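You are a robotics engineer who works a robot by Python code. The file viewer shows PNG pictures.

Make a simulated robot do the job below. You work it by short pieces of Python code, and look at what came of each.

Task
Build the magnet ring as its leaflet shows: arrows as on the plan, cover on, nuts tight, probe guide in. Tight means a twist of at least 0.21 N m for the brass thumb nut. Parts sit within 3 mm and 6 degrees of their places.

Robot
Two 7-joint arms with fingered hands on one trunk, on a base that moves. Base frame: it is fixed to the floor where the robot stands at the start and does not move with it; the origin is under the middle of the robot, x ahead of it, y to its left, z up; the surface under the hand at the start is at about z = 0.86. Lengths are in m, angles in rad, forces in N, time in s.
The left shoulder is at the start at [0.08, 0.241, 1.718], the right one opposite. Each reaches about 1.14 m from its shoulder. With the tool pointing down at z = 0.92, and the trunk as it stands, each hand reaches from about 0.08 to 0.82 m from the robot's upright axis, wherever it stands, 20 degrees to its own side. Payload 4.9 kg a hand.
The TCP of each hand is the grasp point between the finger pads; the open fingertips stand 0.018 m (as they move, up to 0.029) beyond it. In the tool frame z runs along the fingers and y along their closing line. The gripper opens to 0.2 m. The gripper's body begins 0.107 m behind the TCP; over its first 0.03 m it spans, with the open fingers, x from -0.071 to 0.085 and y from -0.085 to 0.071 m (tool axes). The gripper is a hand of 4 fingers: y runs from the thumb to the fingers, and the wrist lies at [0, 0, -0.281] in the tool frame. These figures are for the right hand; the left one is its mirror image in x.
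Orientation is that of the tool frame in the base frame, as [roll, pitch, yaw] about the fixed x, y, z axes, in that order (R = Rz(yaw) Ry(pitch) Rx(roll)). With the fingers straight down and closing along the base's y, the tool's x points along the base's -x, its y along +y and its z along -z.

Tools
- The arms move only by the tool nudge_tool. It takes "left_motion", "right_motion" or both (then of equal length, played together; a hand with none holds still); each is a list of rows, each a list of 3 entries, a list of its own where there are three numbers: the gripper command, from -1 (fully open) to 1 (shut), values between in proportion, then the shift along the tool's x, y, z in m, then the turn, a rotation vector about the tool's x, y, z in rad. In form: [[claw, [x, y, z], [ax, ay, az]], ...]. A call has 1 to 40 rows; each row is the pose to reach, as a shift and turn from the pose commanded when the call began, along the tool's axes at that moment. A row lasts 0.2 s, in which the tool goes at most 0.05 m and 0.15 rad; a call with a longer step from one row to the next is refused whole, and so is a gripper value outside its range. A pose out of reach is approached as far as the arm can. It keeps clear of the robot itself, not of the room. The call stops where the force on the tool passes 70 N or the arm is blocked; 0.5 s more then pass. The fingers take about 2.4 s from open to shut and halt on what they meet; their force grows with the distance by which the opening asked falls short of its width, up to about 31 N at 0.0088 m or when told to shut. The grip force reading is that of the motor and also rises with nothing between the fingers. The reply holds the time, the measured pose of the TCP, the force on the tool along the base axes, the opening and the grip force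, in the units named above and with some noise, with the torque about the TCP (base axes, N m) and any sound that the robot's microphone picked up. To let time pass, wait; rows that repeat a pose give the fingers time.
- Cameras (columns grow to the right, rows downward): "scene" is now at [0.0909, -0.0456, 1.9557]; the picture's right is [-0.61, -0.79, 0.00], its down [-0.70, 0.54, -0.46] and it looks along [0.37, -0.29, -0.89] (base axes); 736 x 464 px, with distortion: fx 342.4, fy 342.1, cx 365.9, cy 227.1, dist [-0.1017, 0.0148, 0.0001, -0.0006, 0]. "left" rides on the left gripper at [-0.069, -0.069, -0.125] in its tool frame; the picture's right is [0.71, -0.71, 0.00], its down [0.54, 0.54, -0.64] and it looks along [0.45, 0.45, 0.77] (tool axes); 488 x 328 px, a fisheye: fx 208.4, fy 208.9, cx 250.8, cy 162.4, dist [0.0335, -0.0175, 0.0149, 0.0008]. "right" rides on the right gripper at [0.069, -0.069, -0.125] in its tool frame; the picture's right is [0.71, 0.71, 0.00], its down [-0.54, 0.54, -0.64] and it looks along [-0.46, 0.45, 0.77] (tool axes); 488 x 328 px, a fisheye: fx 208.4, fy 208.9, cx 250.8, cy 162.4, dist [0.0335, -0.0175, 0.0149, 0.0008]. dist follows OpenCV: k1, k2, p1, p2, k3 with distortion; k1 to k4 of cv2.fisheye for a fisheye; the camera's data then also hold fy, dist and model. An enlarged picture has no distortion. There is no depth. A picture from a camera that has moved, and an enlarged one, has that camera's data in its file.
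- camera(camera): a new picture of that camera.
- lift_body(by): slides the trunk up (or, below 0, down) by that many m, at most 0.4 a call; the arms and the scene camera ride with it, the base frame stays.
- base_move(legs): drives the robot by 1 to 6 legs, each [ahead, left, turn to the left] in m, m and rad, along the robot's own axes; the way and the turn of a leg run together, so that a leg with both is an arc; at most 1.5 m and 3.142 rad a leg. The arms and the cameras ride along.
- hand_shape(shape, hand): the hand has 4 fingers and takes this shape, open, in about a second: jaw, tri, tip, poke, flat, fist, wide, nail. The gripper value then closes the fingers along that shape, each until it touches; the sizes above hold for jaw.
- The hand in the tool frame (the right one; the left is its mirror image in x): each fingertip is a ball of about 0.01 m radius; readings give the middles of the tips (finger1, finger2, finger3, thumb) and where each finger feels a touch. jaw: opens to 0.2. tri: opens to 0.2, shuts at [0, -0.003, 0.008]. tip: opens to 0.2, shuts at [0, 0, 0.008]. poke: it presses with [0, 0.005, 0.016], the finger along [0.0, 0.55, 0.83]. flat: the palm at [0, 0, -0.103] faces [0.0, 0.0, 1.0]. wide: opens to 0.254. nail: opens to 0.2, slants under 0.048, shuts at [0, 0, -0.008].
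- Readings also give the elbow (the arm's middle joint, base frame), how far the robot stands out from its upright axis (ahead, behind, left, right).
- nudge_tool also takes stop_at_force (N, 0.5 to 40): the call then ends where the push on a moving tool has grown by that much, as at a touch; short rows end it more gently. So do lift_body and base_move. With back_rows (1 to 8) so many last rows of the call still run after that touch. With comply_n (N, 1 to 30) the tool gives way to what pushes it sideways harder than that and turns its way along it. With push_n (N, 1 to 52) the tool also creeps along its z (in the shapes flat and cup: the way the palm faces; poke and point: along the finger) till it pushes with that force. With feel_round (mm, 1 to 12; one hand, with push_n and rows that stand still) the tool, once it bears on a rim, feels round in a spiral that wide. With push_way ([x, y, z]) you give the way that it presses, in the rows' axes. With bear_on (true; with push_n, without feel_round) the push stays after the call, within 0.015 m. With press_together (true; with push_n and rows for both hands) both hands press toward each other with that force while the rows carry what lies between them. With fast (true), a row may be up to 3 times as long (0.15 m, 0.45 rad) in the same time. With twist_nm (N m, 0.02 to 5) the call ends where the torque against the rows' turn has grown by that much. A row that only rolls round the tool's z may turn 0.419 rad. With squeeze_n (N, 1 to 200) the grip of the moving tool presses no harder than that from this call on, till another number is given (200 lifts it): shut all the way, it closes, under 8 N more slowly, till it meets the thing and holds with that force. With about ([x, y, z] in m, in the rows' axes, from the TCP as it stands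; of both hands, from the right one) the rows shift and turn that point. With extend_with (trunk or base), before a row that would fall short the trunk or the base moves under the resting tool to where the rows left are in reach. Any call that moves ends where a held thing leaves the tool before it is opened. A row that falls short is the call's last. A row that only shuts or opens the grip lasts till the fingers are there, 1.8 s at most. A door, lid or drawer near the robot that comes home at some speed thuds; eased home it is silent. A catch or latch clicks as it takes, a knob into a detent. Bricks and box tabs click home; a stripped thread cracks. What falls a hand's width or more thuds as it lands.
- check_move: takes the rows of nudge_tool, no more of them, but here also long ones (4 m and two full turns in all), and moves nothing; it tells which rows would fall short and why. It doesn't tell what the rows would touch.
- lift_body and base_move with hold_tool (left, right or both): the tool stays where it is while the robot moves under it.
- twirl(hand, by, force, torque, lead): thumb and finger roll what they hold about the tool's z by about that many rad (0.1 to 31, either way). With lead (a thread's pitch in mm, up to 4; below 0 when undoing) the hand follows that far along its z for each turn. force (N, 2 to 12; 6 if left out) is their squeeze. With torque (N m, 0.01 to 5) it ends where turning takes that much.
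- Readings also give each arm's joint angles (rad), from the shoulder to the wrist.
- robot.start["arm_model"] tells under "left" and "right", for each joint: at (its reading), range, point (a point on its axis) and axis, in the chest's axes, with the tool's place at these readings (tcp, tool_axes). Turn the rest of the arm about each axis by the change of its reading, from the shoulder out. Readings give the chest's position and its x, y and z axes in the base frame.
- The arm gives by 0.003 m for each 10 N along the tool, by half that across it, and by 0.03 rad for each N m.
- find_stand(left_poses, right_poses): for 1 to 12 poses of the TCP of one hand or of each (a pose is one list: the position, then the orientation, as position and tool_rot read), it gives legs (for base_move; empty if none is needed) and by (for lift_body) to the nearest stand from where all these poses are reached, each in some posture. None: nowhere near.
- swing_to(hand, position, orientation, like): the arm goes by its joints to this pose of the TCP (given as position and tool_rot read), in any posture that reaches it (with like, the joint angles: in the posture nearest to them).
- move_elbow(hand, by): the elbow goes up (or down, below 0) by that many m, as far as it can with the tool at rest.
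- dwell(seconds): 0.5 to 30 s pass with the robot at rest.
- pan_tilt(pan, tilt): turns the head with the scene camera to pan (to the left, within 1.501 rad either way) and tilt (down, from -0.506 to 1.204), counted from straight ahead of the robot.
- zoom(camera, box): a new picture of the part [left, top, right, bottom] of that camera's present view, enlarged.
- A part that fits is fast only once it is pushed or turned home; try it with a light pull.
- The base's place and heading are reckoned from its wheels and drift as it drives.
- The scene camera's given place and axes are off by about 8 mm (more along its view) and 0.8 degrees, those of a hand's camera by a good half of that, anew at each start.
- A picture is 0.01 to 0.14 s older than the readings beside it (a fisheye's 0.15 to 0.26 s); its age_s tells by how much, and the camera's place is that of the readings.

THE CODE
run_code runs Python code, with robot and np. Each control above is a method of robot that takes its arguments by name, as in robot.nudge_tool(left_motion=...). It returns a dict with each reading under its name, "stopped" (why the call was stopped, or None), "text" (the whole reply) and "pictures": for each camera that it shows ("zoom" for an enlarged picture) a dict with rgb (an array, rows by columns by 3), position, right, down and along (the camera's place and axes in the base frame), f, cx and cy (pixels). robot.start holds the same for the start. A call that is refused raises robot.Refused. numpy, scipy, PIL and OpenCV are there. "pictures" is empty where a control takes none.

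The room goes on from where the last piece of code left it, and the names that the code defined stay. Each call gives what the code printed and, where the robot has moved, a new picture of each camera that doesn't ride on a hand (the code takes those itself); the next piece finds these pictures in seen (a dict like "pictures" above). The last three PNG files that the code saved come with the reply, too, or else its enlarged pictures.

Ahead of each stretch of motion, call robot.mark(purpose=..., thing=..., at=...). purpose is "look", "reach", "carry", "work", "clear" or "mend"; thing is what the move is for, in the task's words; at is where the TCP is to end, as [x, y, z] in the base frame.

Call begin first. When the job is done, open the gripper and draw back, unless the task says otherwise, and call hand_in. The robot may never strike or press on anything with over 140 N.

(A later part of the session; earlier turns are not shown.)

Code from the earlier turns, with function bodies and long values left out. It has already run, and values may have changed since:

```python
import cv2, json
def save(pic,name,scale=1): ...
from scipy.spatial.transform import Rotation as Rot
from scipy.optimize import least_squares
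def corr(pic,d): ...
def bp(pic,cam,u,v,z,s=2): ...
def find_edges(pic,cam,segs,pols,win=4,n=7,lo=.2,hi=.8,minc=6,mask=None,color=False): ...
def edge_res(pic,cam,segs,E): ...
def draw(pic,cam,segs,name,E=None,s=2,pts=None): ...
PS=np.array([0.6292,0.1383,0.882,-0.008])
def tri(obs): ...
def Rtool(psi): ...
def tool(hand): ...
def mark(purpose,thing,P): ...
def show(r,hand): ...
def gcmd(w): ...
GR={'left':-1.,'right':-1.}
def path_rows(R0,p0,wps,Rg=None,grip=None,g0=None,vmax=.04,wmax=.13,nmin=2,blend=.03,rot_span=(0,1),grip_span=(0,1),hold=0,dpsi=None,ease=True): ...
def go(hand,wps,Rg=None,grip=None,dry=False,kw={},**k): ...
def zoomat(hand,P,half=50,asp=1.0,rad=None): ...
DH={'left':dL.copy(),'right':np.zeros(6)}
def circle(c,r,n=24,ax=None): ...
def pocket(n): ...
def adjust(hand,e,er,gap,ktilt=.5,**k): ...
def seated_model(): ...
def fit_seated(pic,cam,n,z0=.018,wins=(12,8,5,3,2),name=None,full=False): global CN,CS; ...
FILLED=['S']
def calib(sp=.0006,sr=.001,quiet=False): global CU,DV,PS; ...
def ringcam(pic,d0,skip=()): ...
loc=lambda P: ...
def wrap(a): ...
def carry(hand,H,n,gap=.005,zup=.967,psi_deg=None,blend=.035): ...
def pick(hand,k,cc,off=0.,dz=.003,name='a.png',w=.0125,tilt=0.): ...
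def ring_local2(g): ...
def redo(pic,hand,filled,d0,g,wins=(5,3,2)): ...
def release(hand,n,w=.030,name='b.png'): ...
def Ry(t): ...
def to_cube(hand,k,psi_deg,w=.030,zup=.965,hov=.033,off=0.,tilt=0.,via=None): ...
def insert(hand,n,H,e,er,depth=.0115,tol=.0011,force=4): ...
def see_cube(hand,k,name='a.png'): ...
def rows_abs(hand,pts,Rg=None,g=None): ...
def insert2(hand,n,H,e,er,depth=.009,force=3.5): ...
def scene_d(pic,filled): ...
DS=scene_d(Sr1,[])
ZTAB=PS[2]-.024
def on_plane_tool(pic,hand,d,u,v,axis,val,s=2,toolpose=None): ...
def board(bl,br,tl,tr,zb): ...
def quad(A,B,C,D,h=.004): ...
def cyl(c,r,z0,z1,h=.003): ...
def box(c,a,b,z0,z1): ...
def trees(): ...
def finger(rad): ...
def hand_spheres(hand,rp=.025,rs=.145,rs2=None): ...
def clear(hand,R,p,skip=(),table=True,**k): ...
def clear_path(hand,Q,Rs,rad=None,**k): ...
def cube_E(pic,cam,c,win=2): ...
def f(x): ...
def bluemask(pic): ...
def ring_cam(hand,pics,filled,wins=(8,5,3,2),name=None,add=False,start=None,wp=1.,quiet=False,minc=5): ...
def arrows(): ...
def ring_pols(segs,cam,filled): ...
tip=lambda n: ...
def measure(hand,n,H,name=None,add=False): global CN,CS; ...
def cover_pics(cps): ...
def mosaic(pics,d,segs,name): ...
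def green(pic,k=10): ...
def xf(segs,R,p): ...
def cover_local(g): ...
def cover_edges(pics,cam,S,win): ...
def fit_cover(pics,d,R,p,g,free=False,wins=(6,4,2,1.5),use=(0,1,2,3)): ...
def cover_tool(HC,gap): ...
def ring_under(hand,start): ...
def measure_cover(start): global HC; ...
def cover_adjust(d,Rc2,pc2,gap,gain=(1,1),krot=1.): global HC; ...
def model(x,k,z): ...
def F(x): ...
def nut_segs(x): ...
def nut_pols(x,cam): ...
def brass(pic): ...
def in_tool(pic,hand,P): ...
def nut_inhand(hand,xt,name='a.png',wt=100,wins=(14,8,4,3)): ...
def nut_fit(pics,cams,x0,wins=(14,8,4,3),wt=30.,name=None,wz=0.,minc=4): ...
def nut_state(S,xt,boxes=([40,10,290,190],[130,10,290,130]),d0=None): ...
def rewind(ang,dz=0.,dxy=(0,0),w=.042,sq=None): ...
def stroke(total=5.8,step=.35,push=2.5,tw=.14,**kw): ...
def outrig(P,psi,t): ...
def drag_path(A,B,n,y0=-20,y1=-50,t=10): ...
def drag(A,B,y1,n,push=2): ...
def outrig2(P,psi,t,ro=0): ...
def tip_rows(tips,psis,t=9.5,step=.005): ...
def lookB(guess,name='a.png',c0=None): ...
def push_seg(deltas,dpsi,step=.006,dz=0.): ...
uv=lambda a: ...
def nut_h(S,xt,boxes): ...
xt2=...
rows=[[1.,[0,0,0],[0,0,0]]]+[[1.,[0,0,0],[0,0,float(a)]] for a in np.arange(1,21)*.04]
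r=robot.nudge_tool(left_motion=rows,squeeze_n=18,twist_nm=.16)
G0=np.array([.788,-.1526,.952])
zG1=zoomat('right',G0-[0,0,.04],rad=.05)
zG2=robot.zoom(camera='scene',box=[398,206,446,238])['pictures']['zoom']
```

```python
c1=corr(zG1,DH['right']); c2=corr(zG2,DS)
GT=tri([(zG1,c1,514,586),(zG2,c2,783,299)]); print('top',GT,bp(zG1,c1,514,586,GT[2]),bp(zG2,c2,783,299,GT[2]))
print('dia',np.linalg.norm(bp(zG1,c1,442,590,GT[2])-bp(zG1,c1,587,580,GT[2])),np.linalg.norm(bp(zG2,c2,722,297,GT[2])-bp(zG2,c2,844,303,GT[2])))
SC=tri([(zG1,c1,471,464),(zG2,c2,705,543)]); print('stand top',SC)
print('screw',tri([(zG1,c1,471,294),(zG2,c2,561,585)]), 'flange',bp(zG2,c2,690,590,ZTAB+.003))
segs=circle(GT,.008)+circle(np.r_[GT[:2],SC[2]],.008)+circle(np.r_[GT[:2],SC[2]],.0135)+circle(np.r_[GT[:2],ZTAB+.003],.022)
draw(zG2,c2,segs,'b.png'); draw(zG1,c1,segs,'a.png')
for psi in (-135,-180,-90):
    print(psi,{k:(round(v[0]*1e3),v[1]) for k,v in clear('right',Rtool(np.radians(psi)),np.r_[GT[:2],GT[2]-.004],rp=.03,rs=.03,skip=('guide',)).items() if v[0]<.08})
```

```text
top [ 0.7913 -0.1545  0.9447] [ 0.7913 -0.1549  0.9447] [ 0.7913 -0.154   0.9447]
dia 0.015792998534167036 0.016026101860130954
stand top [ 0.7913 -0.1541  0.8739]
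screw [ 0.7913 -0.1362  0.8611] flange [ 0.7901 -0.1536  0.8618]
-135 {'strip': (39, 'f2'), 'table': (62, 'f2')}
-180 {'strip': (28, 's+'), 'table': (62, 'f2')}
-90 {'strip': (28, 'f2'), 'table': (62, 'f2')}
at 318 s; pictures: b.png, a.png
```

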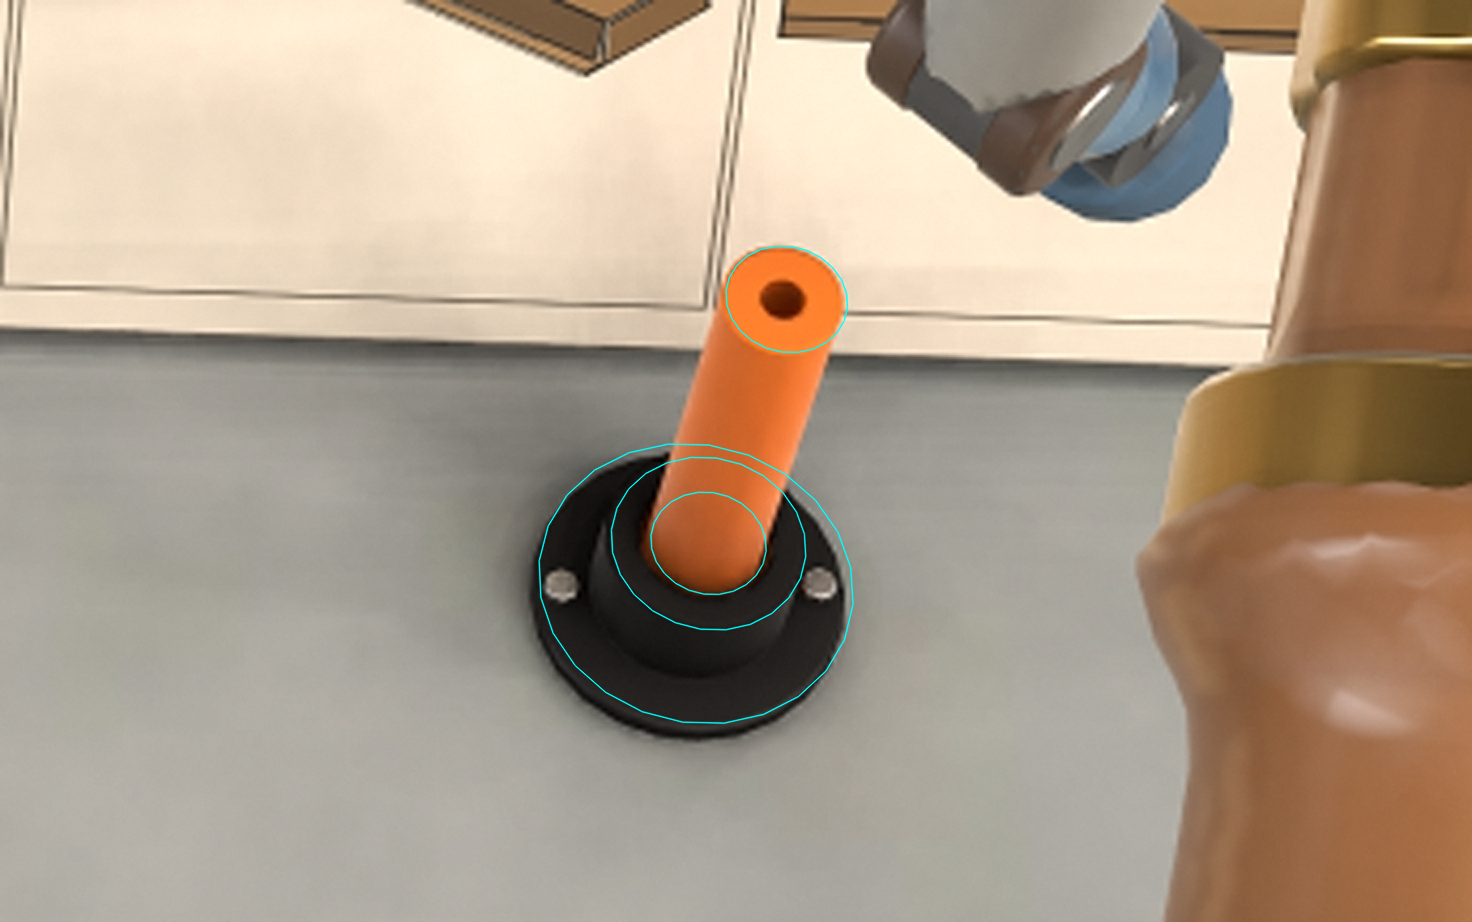

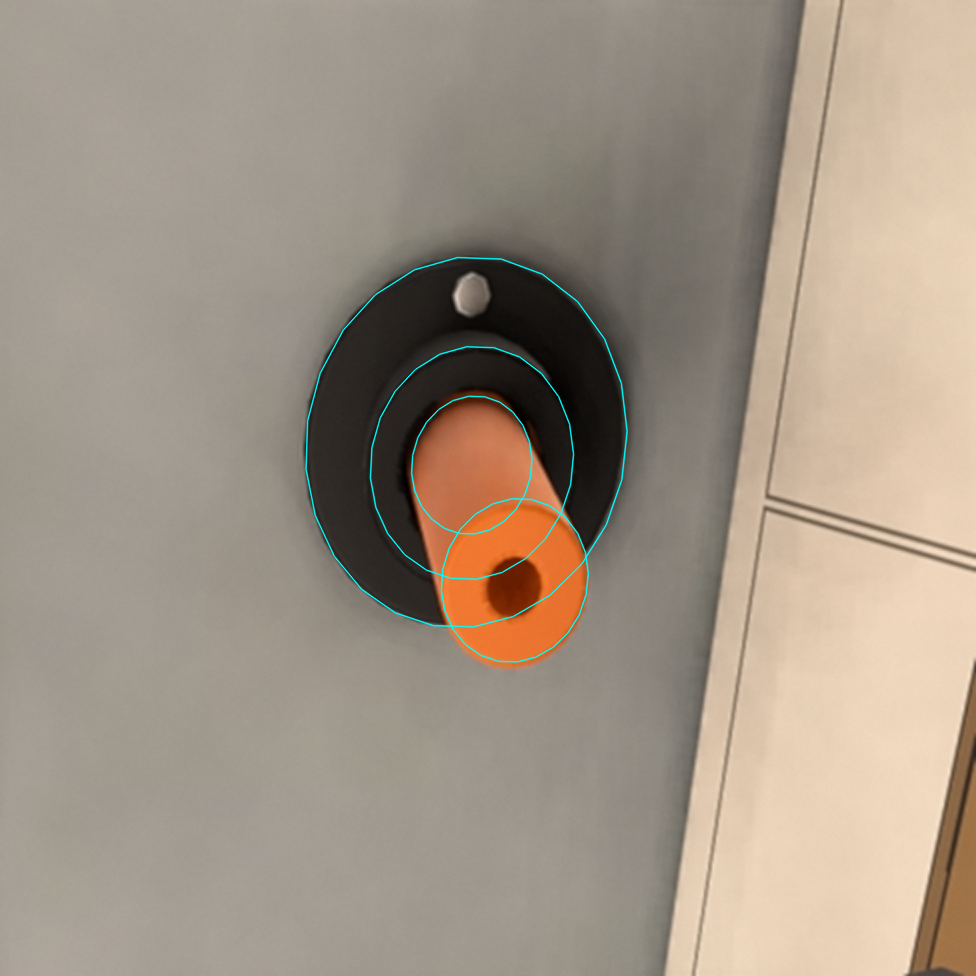

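```python
RL,pL=tool('left'); RR,pR=tool('right')
GT=np.array([.7913,-.1547,.946]); Rg=Rtool(np.radians(-135))
rl,Ql,Rl=path_rows(RL,pL,[[pL[0],pL[1],1.01],[.60,.43,1.07]],Rtool(np.radians(-128)),gcmd(.06),gcmd(.046),vmax=.028,blend=.04,grip_span=(.3,1))
n=len(rl)
rr,Qr,Rr=path_rows(RR,pR,[[GT[0],GT[1],1.0],GT+[0,0,.001]],Rg,gcmd(.038),GR['right'],nmin=n,blend=.035)
print(n,len(rr)); clear_path('left',Ql[3:],Rl[3:],rp=.033,rs=.033); clear_path('right',Qr,Rr,rp=.033,rs=.033,skip=('guide',))
rl=[[gcmd(.046),[0,0,0],[0,0,0]]]+rl+[rl[-1]]*2; rr=[[GR['right'],[0,0,0],[0,0,0]]]+rr+[rr[-1]]*2
print(robot.check_move(left_motion=rl,right_motion=rr)['text'])
mark('reach','probe guide',GT)
r=robot.nudge_tool(left_motion=rl,right_motion=rr); GR['left']=gcmd(.06); GR['right']=gcmd(.038); show(r,'left'); show(r,'right')
zG3=zoomat('right',GT-[0,0,.035],rad=.06); save(zG3,'a.png',2)
zG4=robot.zoom(camera='scene',box=[398,206,446,238])['pictures']['zoom']; save(zG4,'b.png',2)
```

```text
14 14
left {'ring': (29, 'f2', 0), 'cover': (30, 'f2', 0)}
right {'strip': (40, 'f2', 14)}
every row is in reach
left fingertips at the last pose, as now bent (base frame): [[0.721, -0.023, 1.061], [0.747, -0.037, 1.062], [0.76, -0.01, 1.061], [0.736, 0.003, 1.061]]
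right fingertips at the last pose, as now bent (base frame): [[0.575, -0.592, 0.939], [0.548, -0.629, 0.939], [0.511, -0.601, 0.938], [0.538, -0.565, 0.939]]
t 322.4 stopped: None | p [0.6053 0.4295 1.0689] psi -128.61 F [ 0.3181 -0.7608  0.1   ] M [-0.0181 -0.026   0.    ] w 0.0591 gf 0.0
    left_fingertips: [[-0.0404, 0.0002, 0.0082], [0.0008, 0.04, 0.0084], [0.04, -0.0003, 0.0091], [-0.0002, -0.0406, 0.008]]
    left_joint angles: [0.082, -0.099, 0.255, 1.965, 0.03, -1.866, -0.995]
    left joints allow a turn about the tool's z of: [1.92, -4.014]
    right joints allow a turn about the tool's z of: [2.967, -3.84]
t 322.4 stopped: None | p [ 0.7906 -0.1528  0.9484] psi -135.25 F [-0.1997  0.1005 -0.4   ] M [-0.0121 -0.034   0.01  ] w 0.0379 gf 0.0
    right_fingertips: [[0.0283, -0.0002, 0.008], [-0.0001, 0.0291, 0.0081], [-0.0285, 0.0003, 0.0079], [-0.0002, -0.0284, 0.0077]]
    right_joint angles: [-0.651, 0.367, 0.859, 1.22, -0.271, -1.468, 0.639]
    left joints allow a turn about the tool's z of: [1.92, -4.014]
    right joints allow a turn about the tool's z of: [2.967, -3.84]
at 322 s; pictures: scene, a.png, b.png
```

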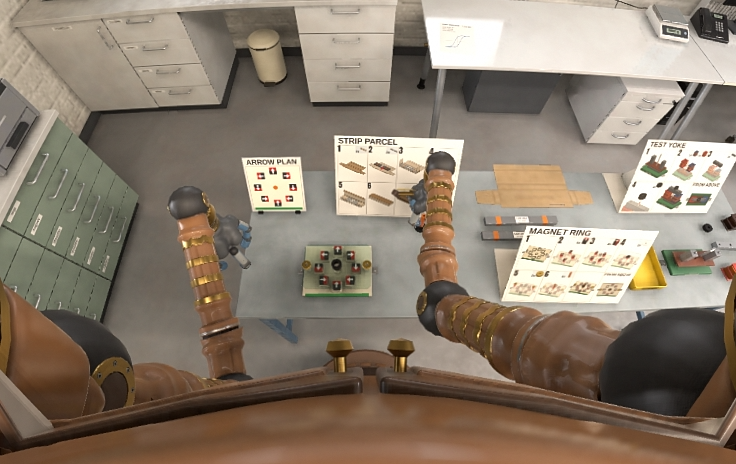

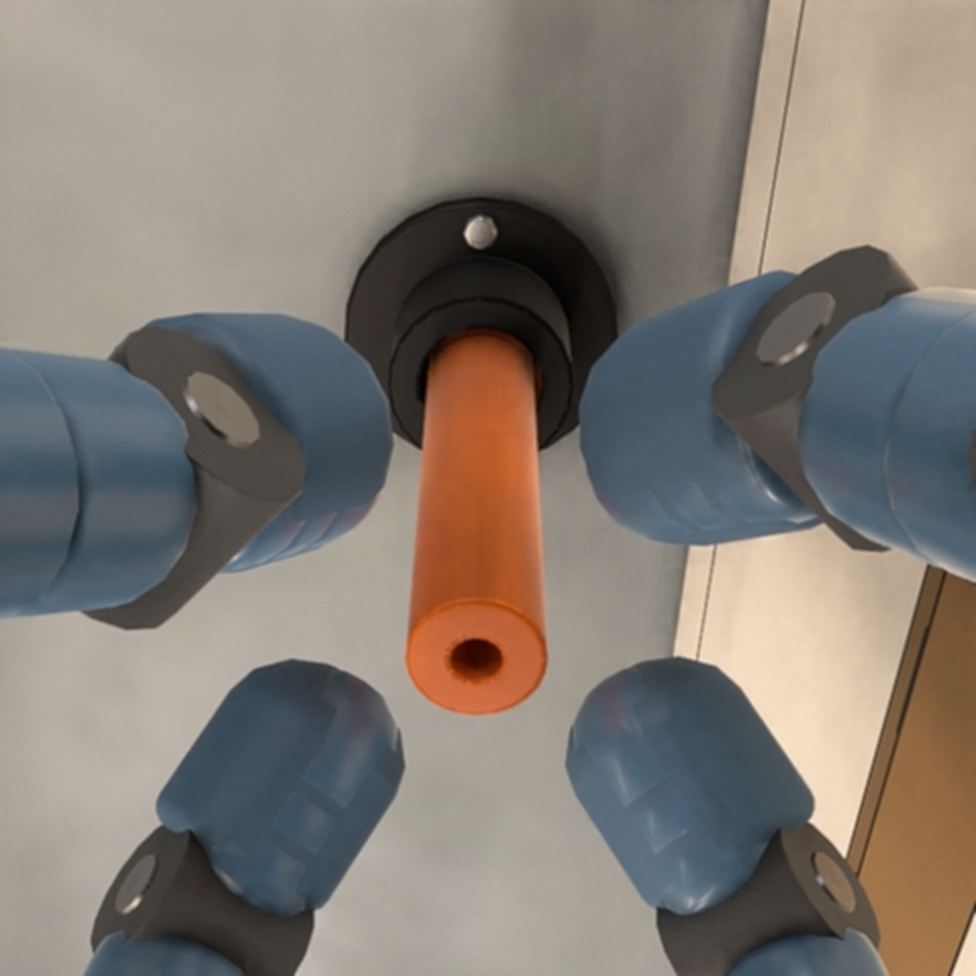

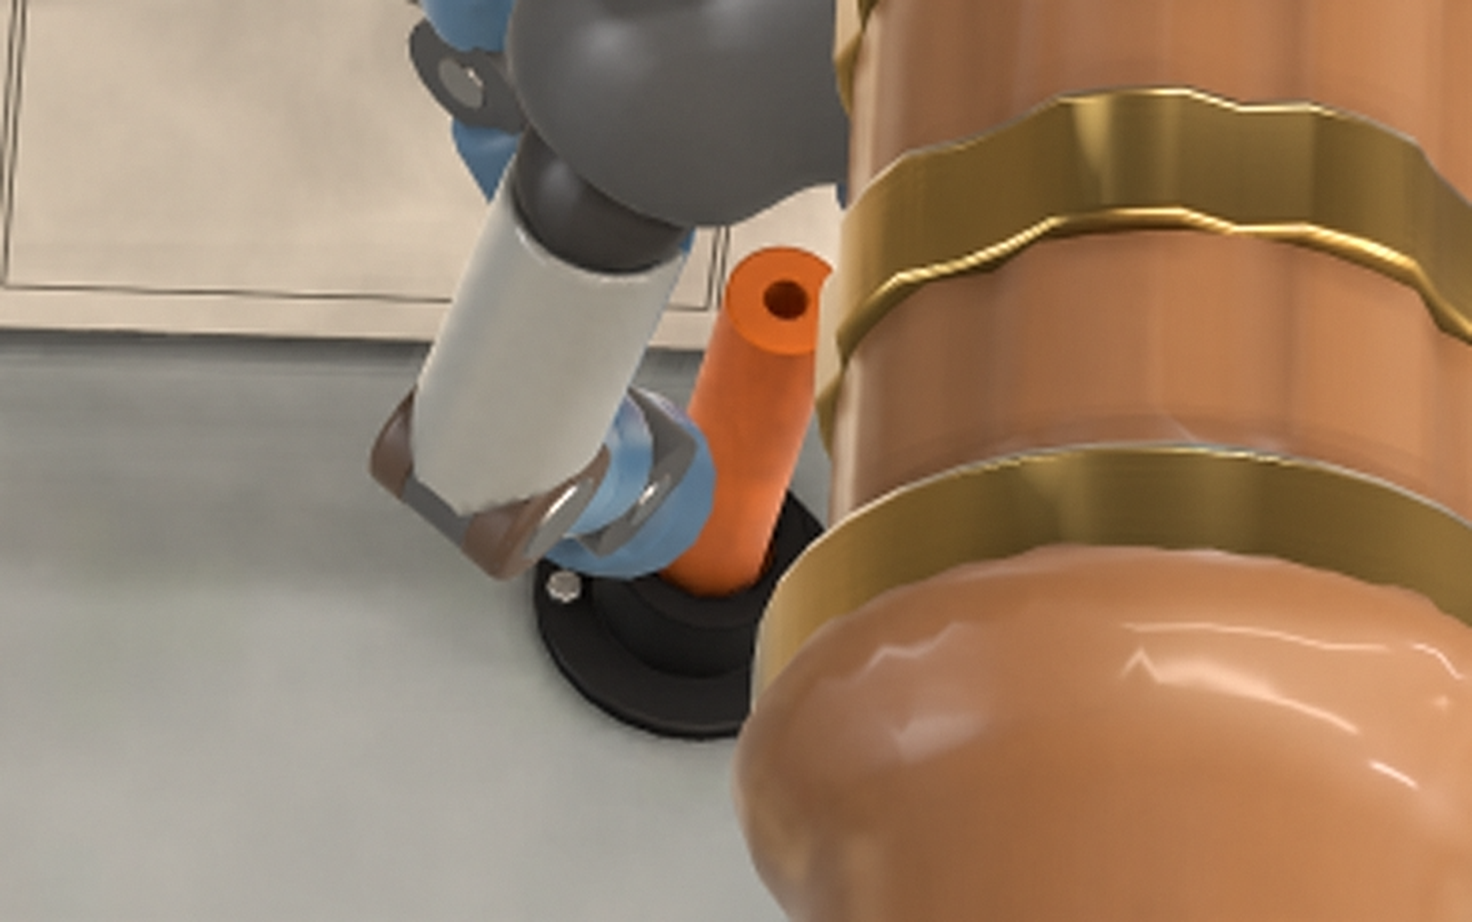

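```python
GRAD,GLEN=.008,.085
def orange(pic):
    a=np.asarray(pic['rgb']).astype(float); return a[...,0]-a[...,2]
def guide_segs(x,cam,L=None,s0=.004,s1=.066,bottom=False):
    ax=Rot.from_rotvec([x[3],x[4],0]).as_matrix()[:,2]; T=x[:3]; d=cam[1]-T; dp=d-ax*(d@ax); D=np.linalg.norm(dp); e1=dp/D; e2=np.cross(ax,e1)
    a0=np.arccos(GRAD/D); P=lambda a,s,r=GRAD:T-ax*s+r*(np.cos(a)*e1+np.sin(a)*e2)
    an=np.linspace(a0,2*np.pi-a0,13); segs=[(P(an[i],0),P(an[i+1],0)) for i in range(12)]
    for sg in(1,-1):
        ss=np.linspace(s0,s1,7); segs+=[(P(sg*a0,ss[i]),P(sg*a0,ss[i+1])) for i in range(6)]
    if bottom:
        an=np.linspace(-a0,a0,9); segs+=[(P(an[i],L),P(an[i+1],L)) for i in range(8)]
    return segs,ax
def guide_fit(pics,cams,x0,wins=(14,8,4,3),name=None,bottom=False,s1=.066,wz=0.,wl=0.):
    x=np.array(x0,float); x0=x.copy()
    ps=[dict(p,rgb=np.clip(np.dstack([orange(p)+40]*3),0,255).astype(np.uint8)) for p in pics]
    mk=[cv2.dilate((cv2.GaussianBlur(orange(p),(0,0),1.)<-15).astype(np.uint8),np.ones((7,7)))>0 for p in pics]
    S=lambda x,c:guide_segs(x,c,L=x[5],bottom=bottom,s1=s1)[0]
    for win in wins:
        Es=[find_edges(p,c,S(x,c),[0]*len(S(x,c)),win=win,n=4,minc=8,mask=m) for p,c,m in zip(ps,cams,mk)]
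        f=lambda x:np.concatenate([edge_res(p,c,S(x,c),E) for p,c,E in zip(ps,cams,Es) if len(E)]); sc=max(.6,win/4)
        def F(x): r_=f(x); return np.r_[np.sign(r_)*np.sqrt(np.log1p((r_/sc)**2))*sc,(x[3:5]-x0[3:5])*5,(x[2]-x0[2])*wz,(x[5]-x0[5])*(wl if bottom else 1e4)]
        x=least_squares(F,x,x_scale=[1e-3]*3+[.02]*2+[1e-3]).x
    ax=guide_segs(x,cams[0])[1]
    print('guide top',x[:3],'axis',ax,'L %.4f'%x[5],'bottom',x[:3]-ax*x[5],'n',len(f(x)),'med %.2f'%np.median(np.abs(f(x))))
    if name: draw(pics[0],cams[0],S(x,cams[0]),name,Es[0])
    return x,ax
c3=corr(zG3,DH['right'])
print(tri([(zG1,c1,514,586),(zG3,c3,476,657)]),tri([(zG4,corr(zG4,DS),786,300),(zG3,c3,476,657)]))
xg,ax=guide_fit([zG3],[c3],[*bp(zG3,c3,476,657,.946),0,0,GLEN],name='a.png'); print(in_tool(zG3,'right',xg[:3])*1e3)
xg2,ax=guide_fit([zG3,zG1],[c3,c1],xg); print(in_tool(zG3,'right',xg2[:3])*1e3)
print(tool('right'))
save(robot.zoom(camera='scene',box=[292,238,384,302])['pictures']['zoom'],'b.png',2)
```

```text
[ 0.791  -0.154   0.9492] [ 0.7904 -0.154   0.9478]
guide top [ 0.791 -0.157  0.946] axis [-0.0003 -0.0358  0.9994] L 0.0850 bottom [ 0.791 -0.154  0.861] n 96 med 0.09
[-1.9506  1.0925  1.7092]
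guide top [ 0.7909 -0.154   0.9493] axis [-0.0024  0.0085  1.    ] L 0.0850 bottom [ 0.7911 -0.1548  0.8643] n 192 med 0.27
[ 0.1042 -1.1235 -1.617 ]
(array([[ 0.7097,  0.7045, -0.0005],
       [ 0.7045, -0.7097,  0.0043],
       [ 0.0027, -0.0034, -1.    ]]), array([ 0.7916, -0.1549,  0.9477]))
at 322 s; pictures: a.png, b.png
```

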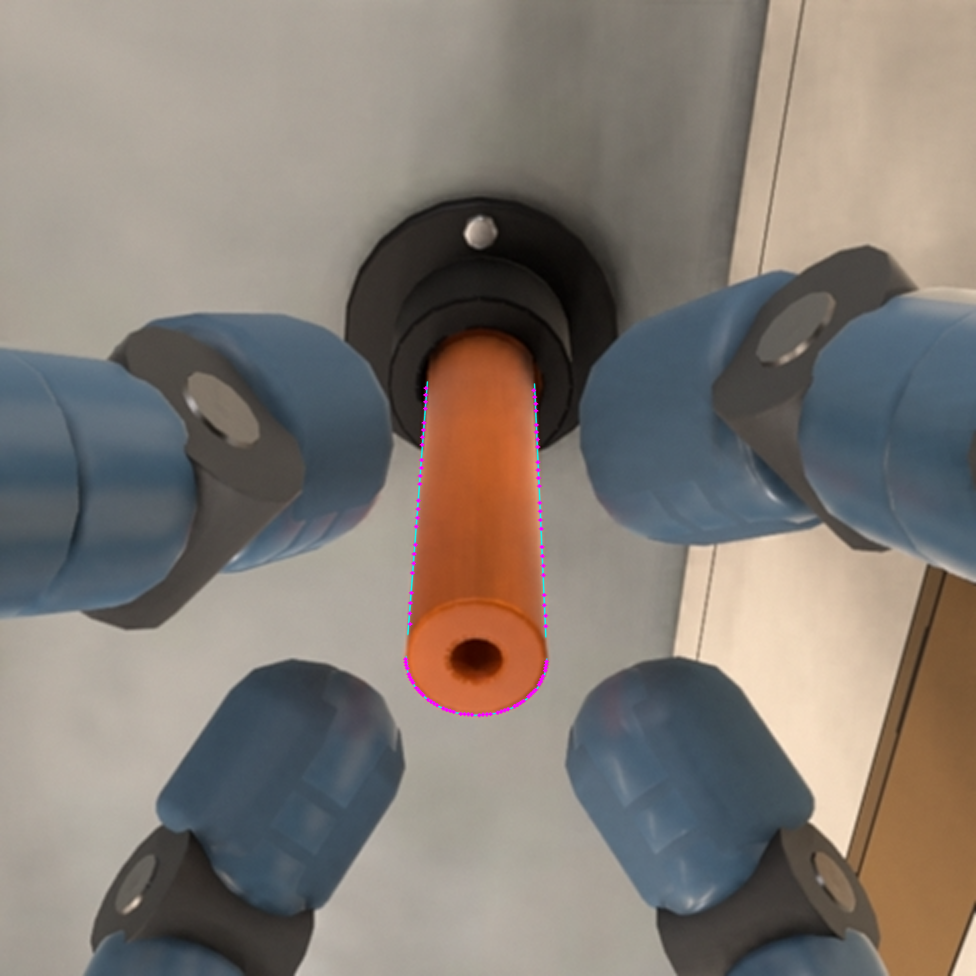

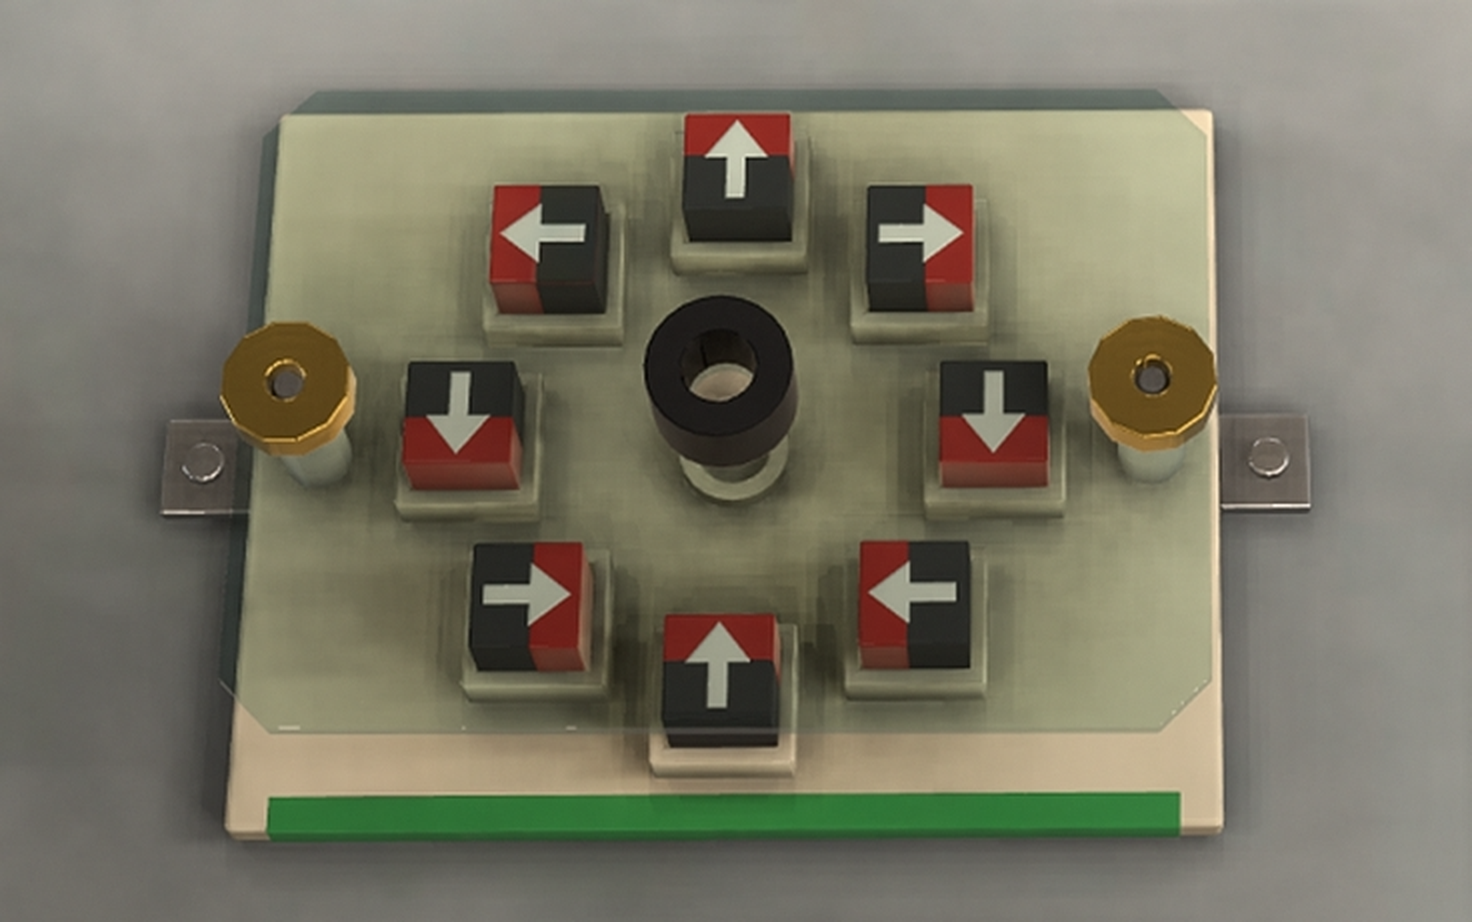

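```python
sh=[0,-.0006,0]
r=robot.nudge_tool(right_motion=[[GR['right']+.03,sh,[0,0,0]],[1.,sh,[0,0,0]],[1.,sh,[0,0,0]]],squeeze_n=12); GR['right']=1.; show(r,'right')
zG5=zoomat('right',GT-[0,0,.035],rad=.06)
xg,ax=guide_fit([zG5],[corr(zG5,DH['right'])],[*xg2[:3],0,0,GLEN],name='a.png'); print(in_tool(zG5,'right',xg[:3])*1e3)
```

```text
t 324.3 stopped: None | p [ 0.7908 -0.1527  0.9482] psi -135.25 F [ 0.6171 -1.1615 -0.1   ] M [0.03   0.0099 0.    ] w 0.0132 gf 12.5
    right_fingertips: [[0.0158, 0.0004, 0.0078], [-0.0002, 0.015, 0.0087], [-0.0138, -0.0003, 0.0079], [-0.0004, -0.0154, 0.0072]]
    right_touch: [[0.0087, -0.0005, 0.0083], [0.0015, 0.0084, 0.0083], [-0.0067, 0.0, 0.0078], [0.0007, -0.008, 0.0077]]
    right_joint angles: [-0.651, 0.367, 0.859, 1.22, -0.271, -1.468, 0.639]
    right joints allow a turn about the tool's z of: [2.967, -3.84]
guide top [ 0.7923 -0.1549  0.9488] axis [-0.0049 -0.0176  0.9998] L 0.0850 bottom [ 0.7927 -0.1534  0.8638] n 53 med 0.06
[ 0.3411  0.363  -1.3235]
at 324 s; pictures: scene, a.png
```

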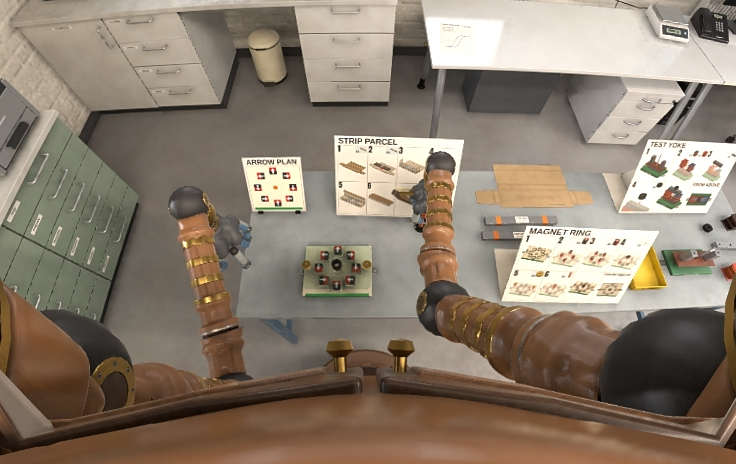

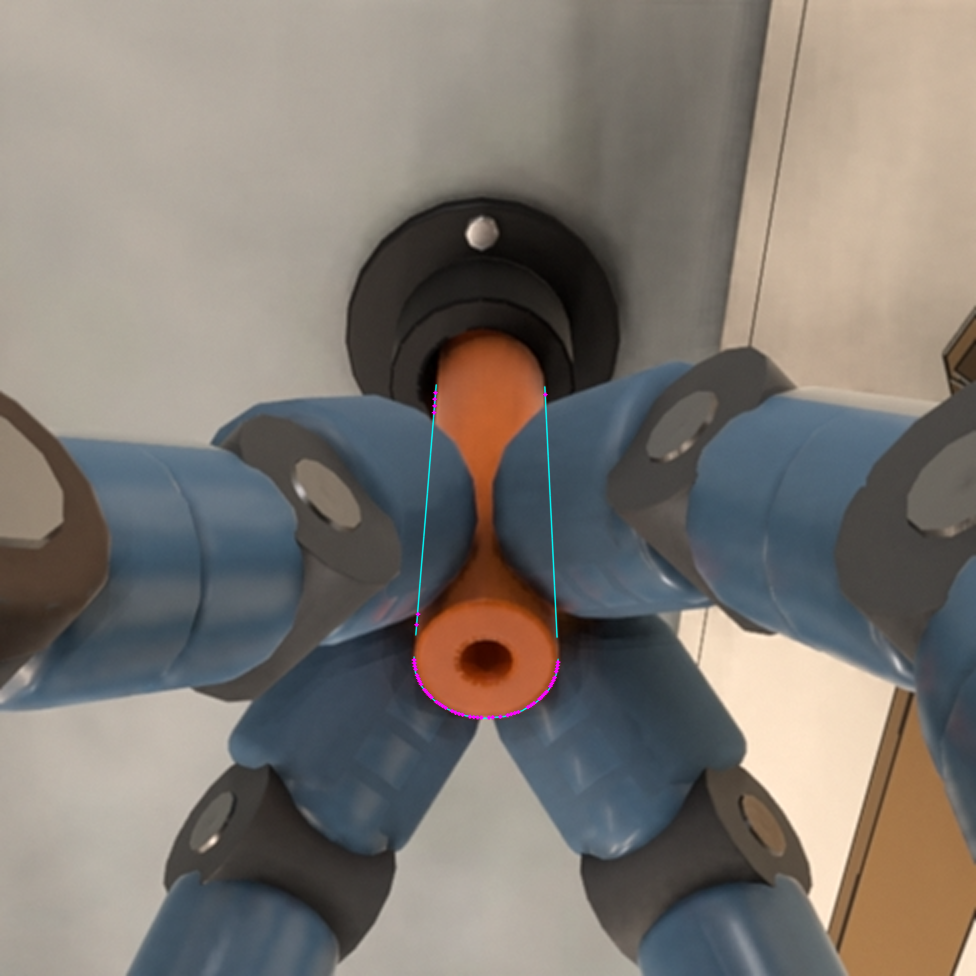

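```python
R0,p0=tool('right'); Rg=Rtool(np.radians(-135))
HUB=np.array([PS[0],PS[1],.9285]); tgt=np.array([PS[0],PS[1],1.033])
mark('carry','probe guide',[PS[0],PS[1],.956])
wps=[[p0[0],p0[1],1.05],[.64,.115,1.05],tgt]
kw=dict(vmax=.03,blend=[.06,.04])
Q,Rs=go('right',wps,Rg,dry=True,**kw); clear_path('right',Q,Rs,rp=.016,rs=.016,skip=('guide',)); print(np.round(Q[:9]-p0,4))
r=go('right',wps,Rg,hold=3,**kw)
R,p=tool('right')
zG6=zoomat('right',p-[0,0,.055],rad=.07); save(zG6,'a.png',2)
zG7=zoomat('left',HUB+[0,0,.03],rad=.075); save(zG7,'b.png',2)
zG8=robot.zoom(camera='scene',box=[292,232,384,302])['pictures']['zoom']; save(zG8,'c.png',2)
```

```text
21 every row is in reach
right fingertips at the last pose, as now bent (base frame): [[0.602, -0.255, 1.023], [0.588, -0.272, 1.023], [0.572, -0.259, 1.023], [0.584, -0.242, 1.024]]
right {'strip': (48, 'f2', 0)}
[[ 0.      0.      0.    ]
 [ 0.      0.      0.0023]
 [ 0.      0.      0.0091]
 [ 0.      0.      0.0206]
 [ 0.      0.      0.0366]
 [-0.0006  0.001   0.0571]
 [-0.0047  0.0083  0.0805]
 [-0.0155  0.0275  0.098 ]
 [-0.0293  0.0522  0.1025]]
t 329.5 stopped: None | p [0.6236 0.1446 1.0303] psi -134.74 F [-0.7417 -0.6781  0.2   ] M [-0.002 -0.014  0.01 ] w 0.0128 gf 12.2
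    right_fingertips: [[0.0158, 0.0004, 0.0078], [-0.0002, 0.015, 0.0087], [-0.0138, -0.0003, 0.0079], [-0.0004, -0.0154, 0.0072]]
    right_touch: [[0.0095, -0.0007, 0.0075], [0.001, 0.0076, 0.0081], [-0.0065, 0.0007, 0.0082], [0.0015, -0.0085, 0.0073]]
    right_joint angles: [-1.292, 0.192, 0.696, 1.587, -0.127, -1.728, 1.361]
    right joints allow a turn about the tool's z of: [2.269, -4.363]
    cam-tcp [0.6226 0.1445 1.0314] psi -134.76 tilt [-0.0011 -0.0022 -0.    ] rows 24
at 330 s; pictures: scene, a.png, b.png, c.png
```

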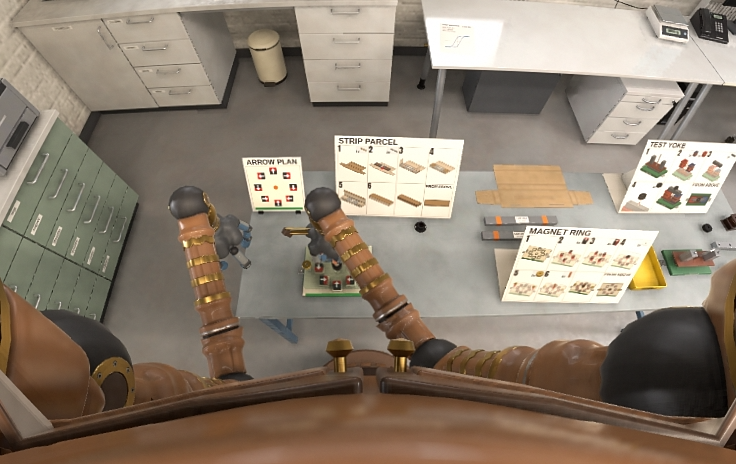

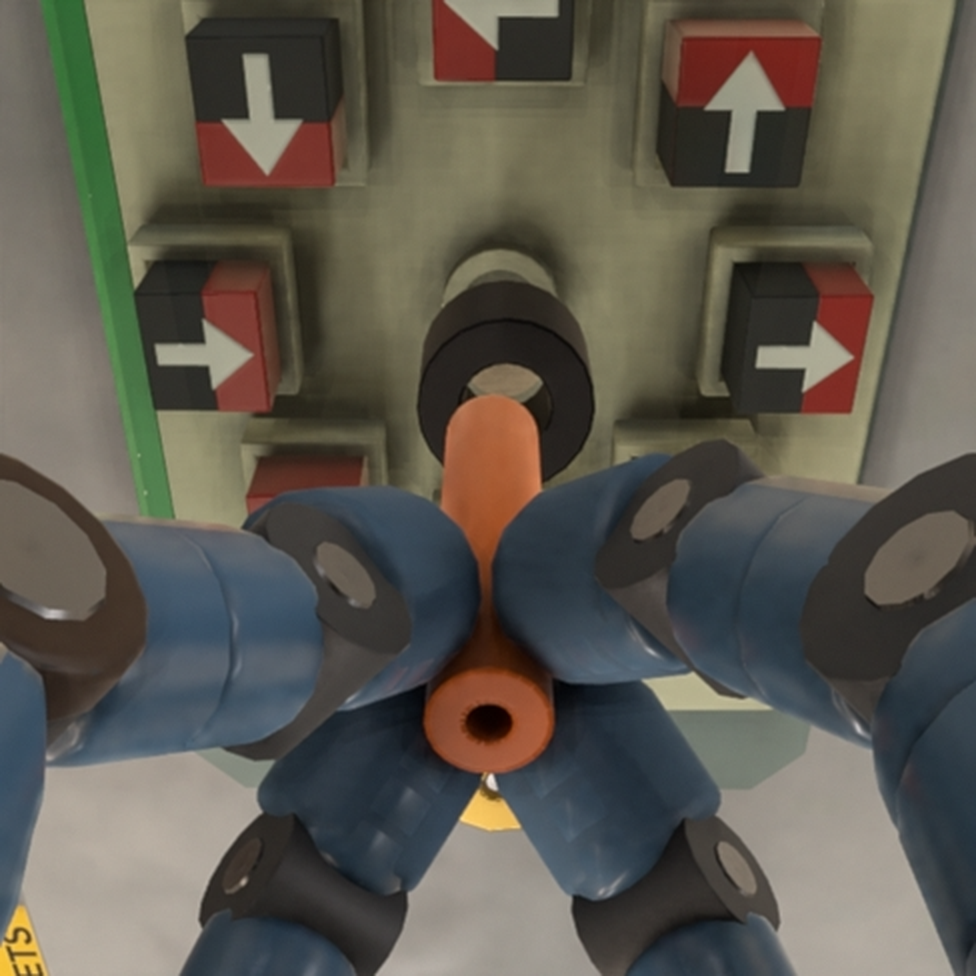

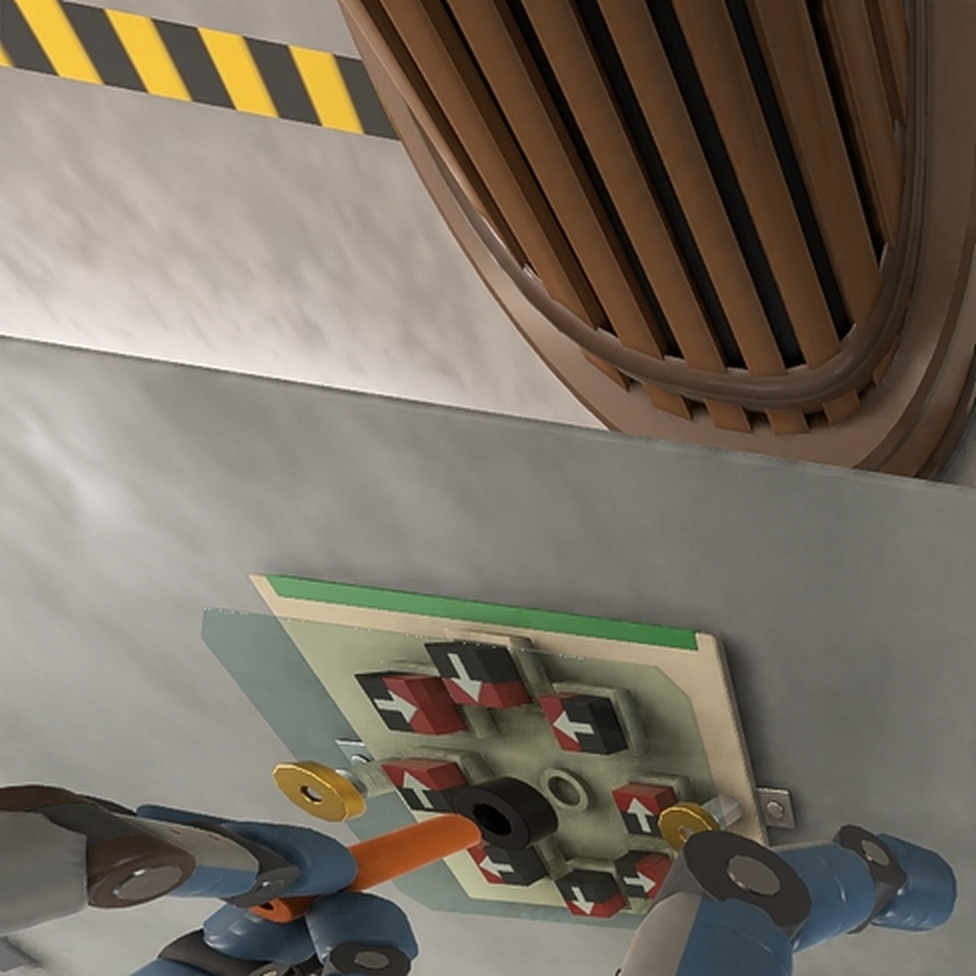

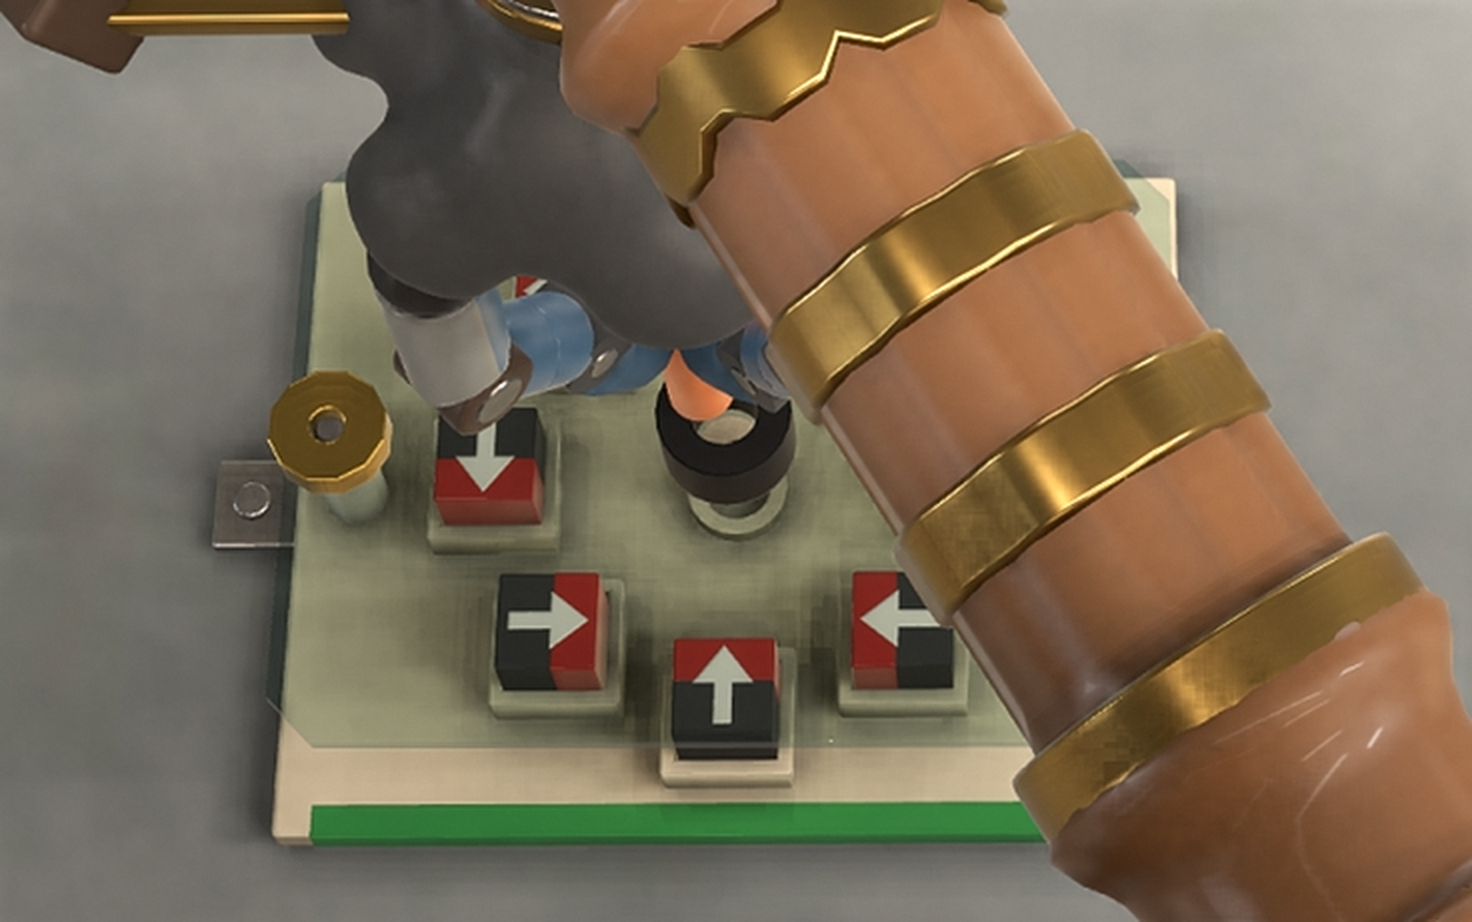

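```python
def guide_meas(x0,dr=None,dl=None,scene=True,s1=None):
    R,p=tool('right')
    pr=[robot.zoom(camera='right',box=[150,20,350,200])['pictures']['zoom'],zoomat('right',p-[0,0,.055],rad=.07)]
    dr=ring_cam('right',pr,FILLED,start=DH['right']+[-.001,0,-.001,0,0,0] if dr is None else dr,wp=.6,wins=(10,6,4,3,2))
    pl=[zoomat('left',HUB+[0,0,.0],rad=.075),robot.zoom(camera='left',box=[0,40,130,170])['pictures']['zoom']]
    dl=ring_cam('left',pl,FILLED,start=dl,wp=.6,wins=(10,6,4,3,2))
    zs=robot.zoom(camera='scene',box=[292,232,384,302])['pictures']['zoom']
    return pr[1],corr(pr[1],dr),pl,dl,zs,dr
zr,cr,pl,dl,zs,dr=guide_meas(None)
ds=scene_d(zs,FILLED); print(ds)
R,p=tool('right')
zl=robot.zoom(camera='left',box=[35,95,105,165])['pictures']['zoom'] if False else pl[0]; cl=corr(zl,dl)
zs2=robot.zoom(camera='scene',box=[324,250,350,276])['pictures']['zoom']; cs=corr(zs2,ds)
x0=[*(p+R@np.array([.0003,.0003,-.0013])),0,0,.086]
xg,ax=guide_fit([zr,zl,zs2],[cr,cl,cs],x0,bottom=True,s1=.084,wins=(20,14,8,4,3))
hubs=circle(HUB,.0085)+circle(HUB,.017)
for z_,c_,nm in ((zr,cr,'a.png'),(zl,cl,'b.png'),(zs2,cs,'c.png')):
    draw(z_,c_,guide_segs(xg,c_,L=xg[5],bottom=True,s1=.084)[0]+hubs,nm)
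```

```text
ring [(379, 386), (334, 339)] med 0.11 d-d0 [-0.9823 -1.2119 -1.0398 -0.4297  0.4817  1.7384]
ring [(558, 562), (412, 421)] med 0.15 d-d0 [ 0.0854 -0.0862 -0.7889  0.5213 -0.2329 -1.1379]
scene d [ -5.817    3.5854 -20.1266   0.2329   5.3174   1.3419] 316 0.0960934812853335
[-0.0058  0.0036 -0.0201  0.0002  0.0053  0.0013]
guide top [0.6226 0.1451 1.0323] axis [-0.0045 -0.0088  1.    ] L 0.0832 bottom [0.623  0.1458 0.9491] n 204 med 0.42
at 330 s; pictures: a.png, b.png, c.png
```

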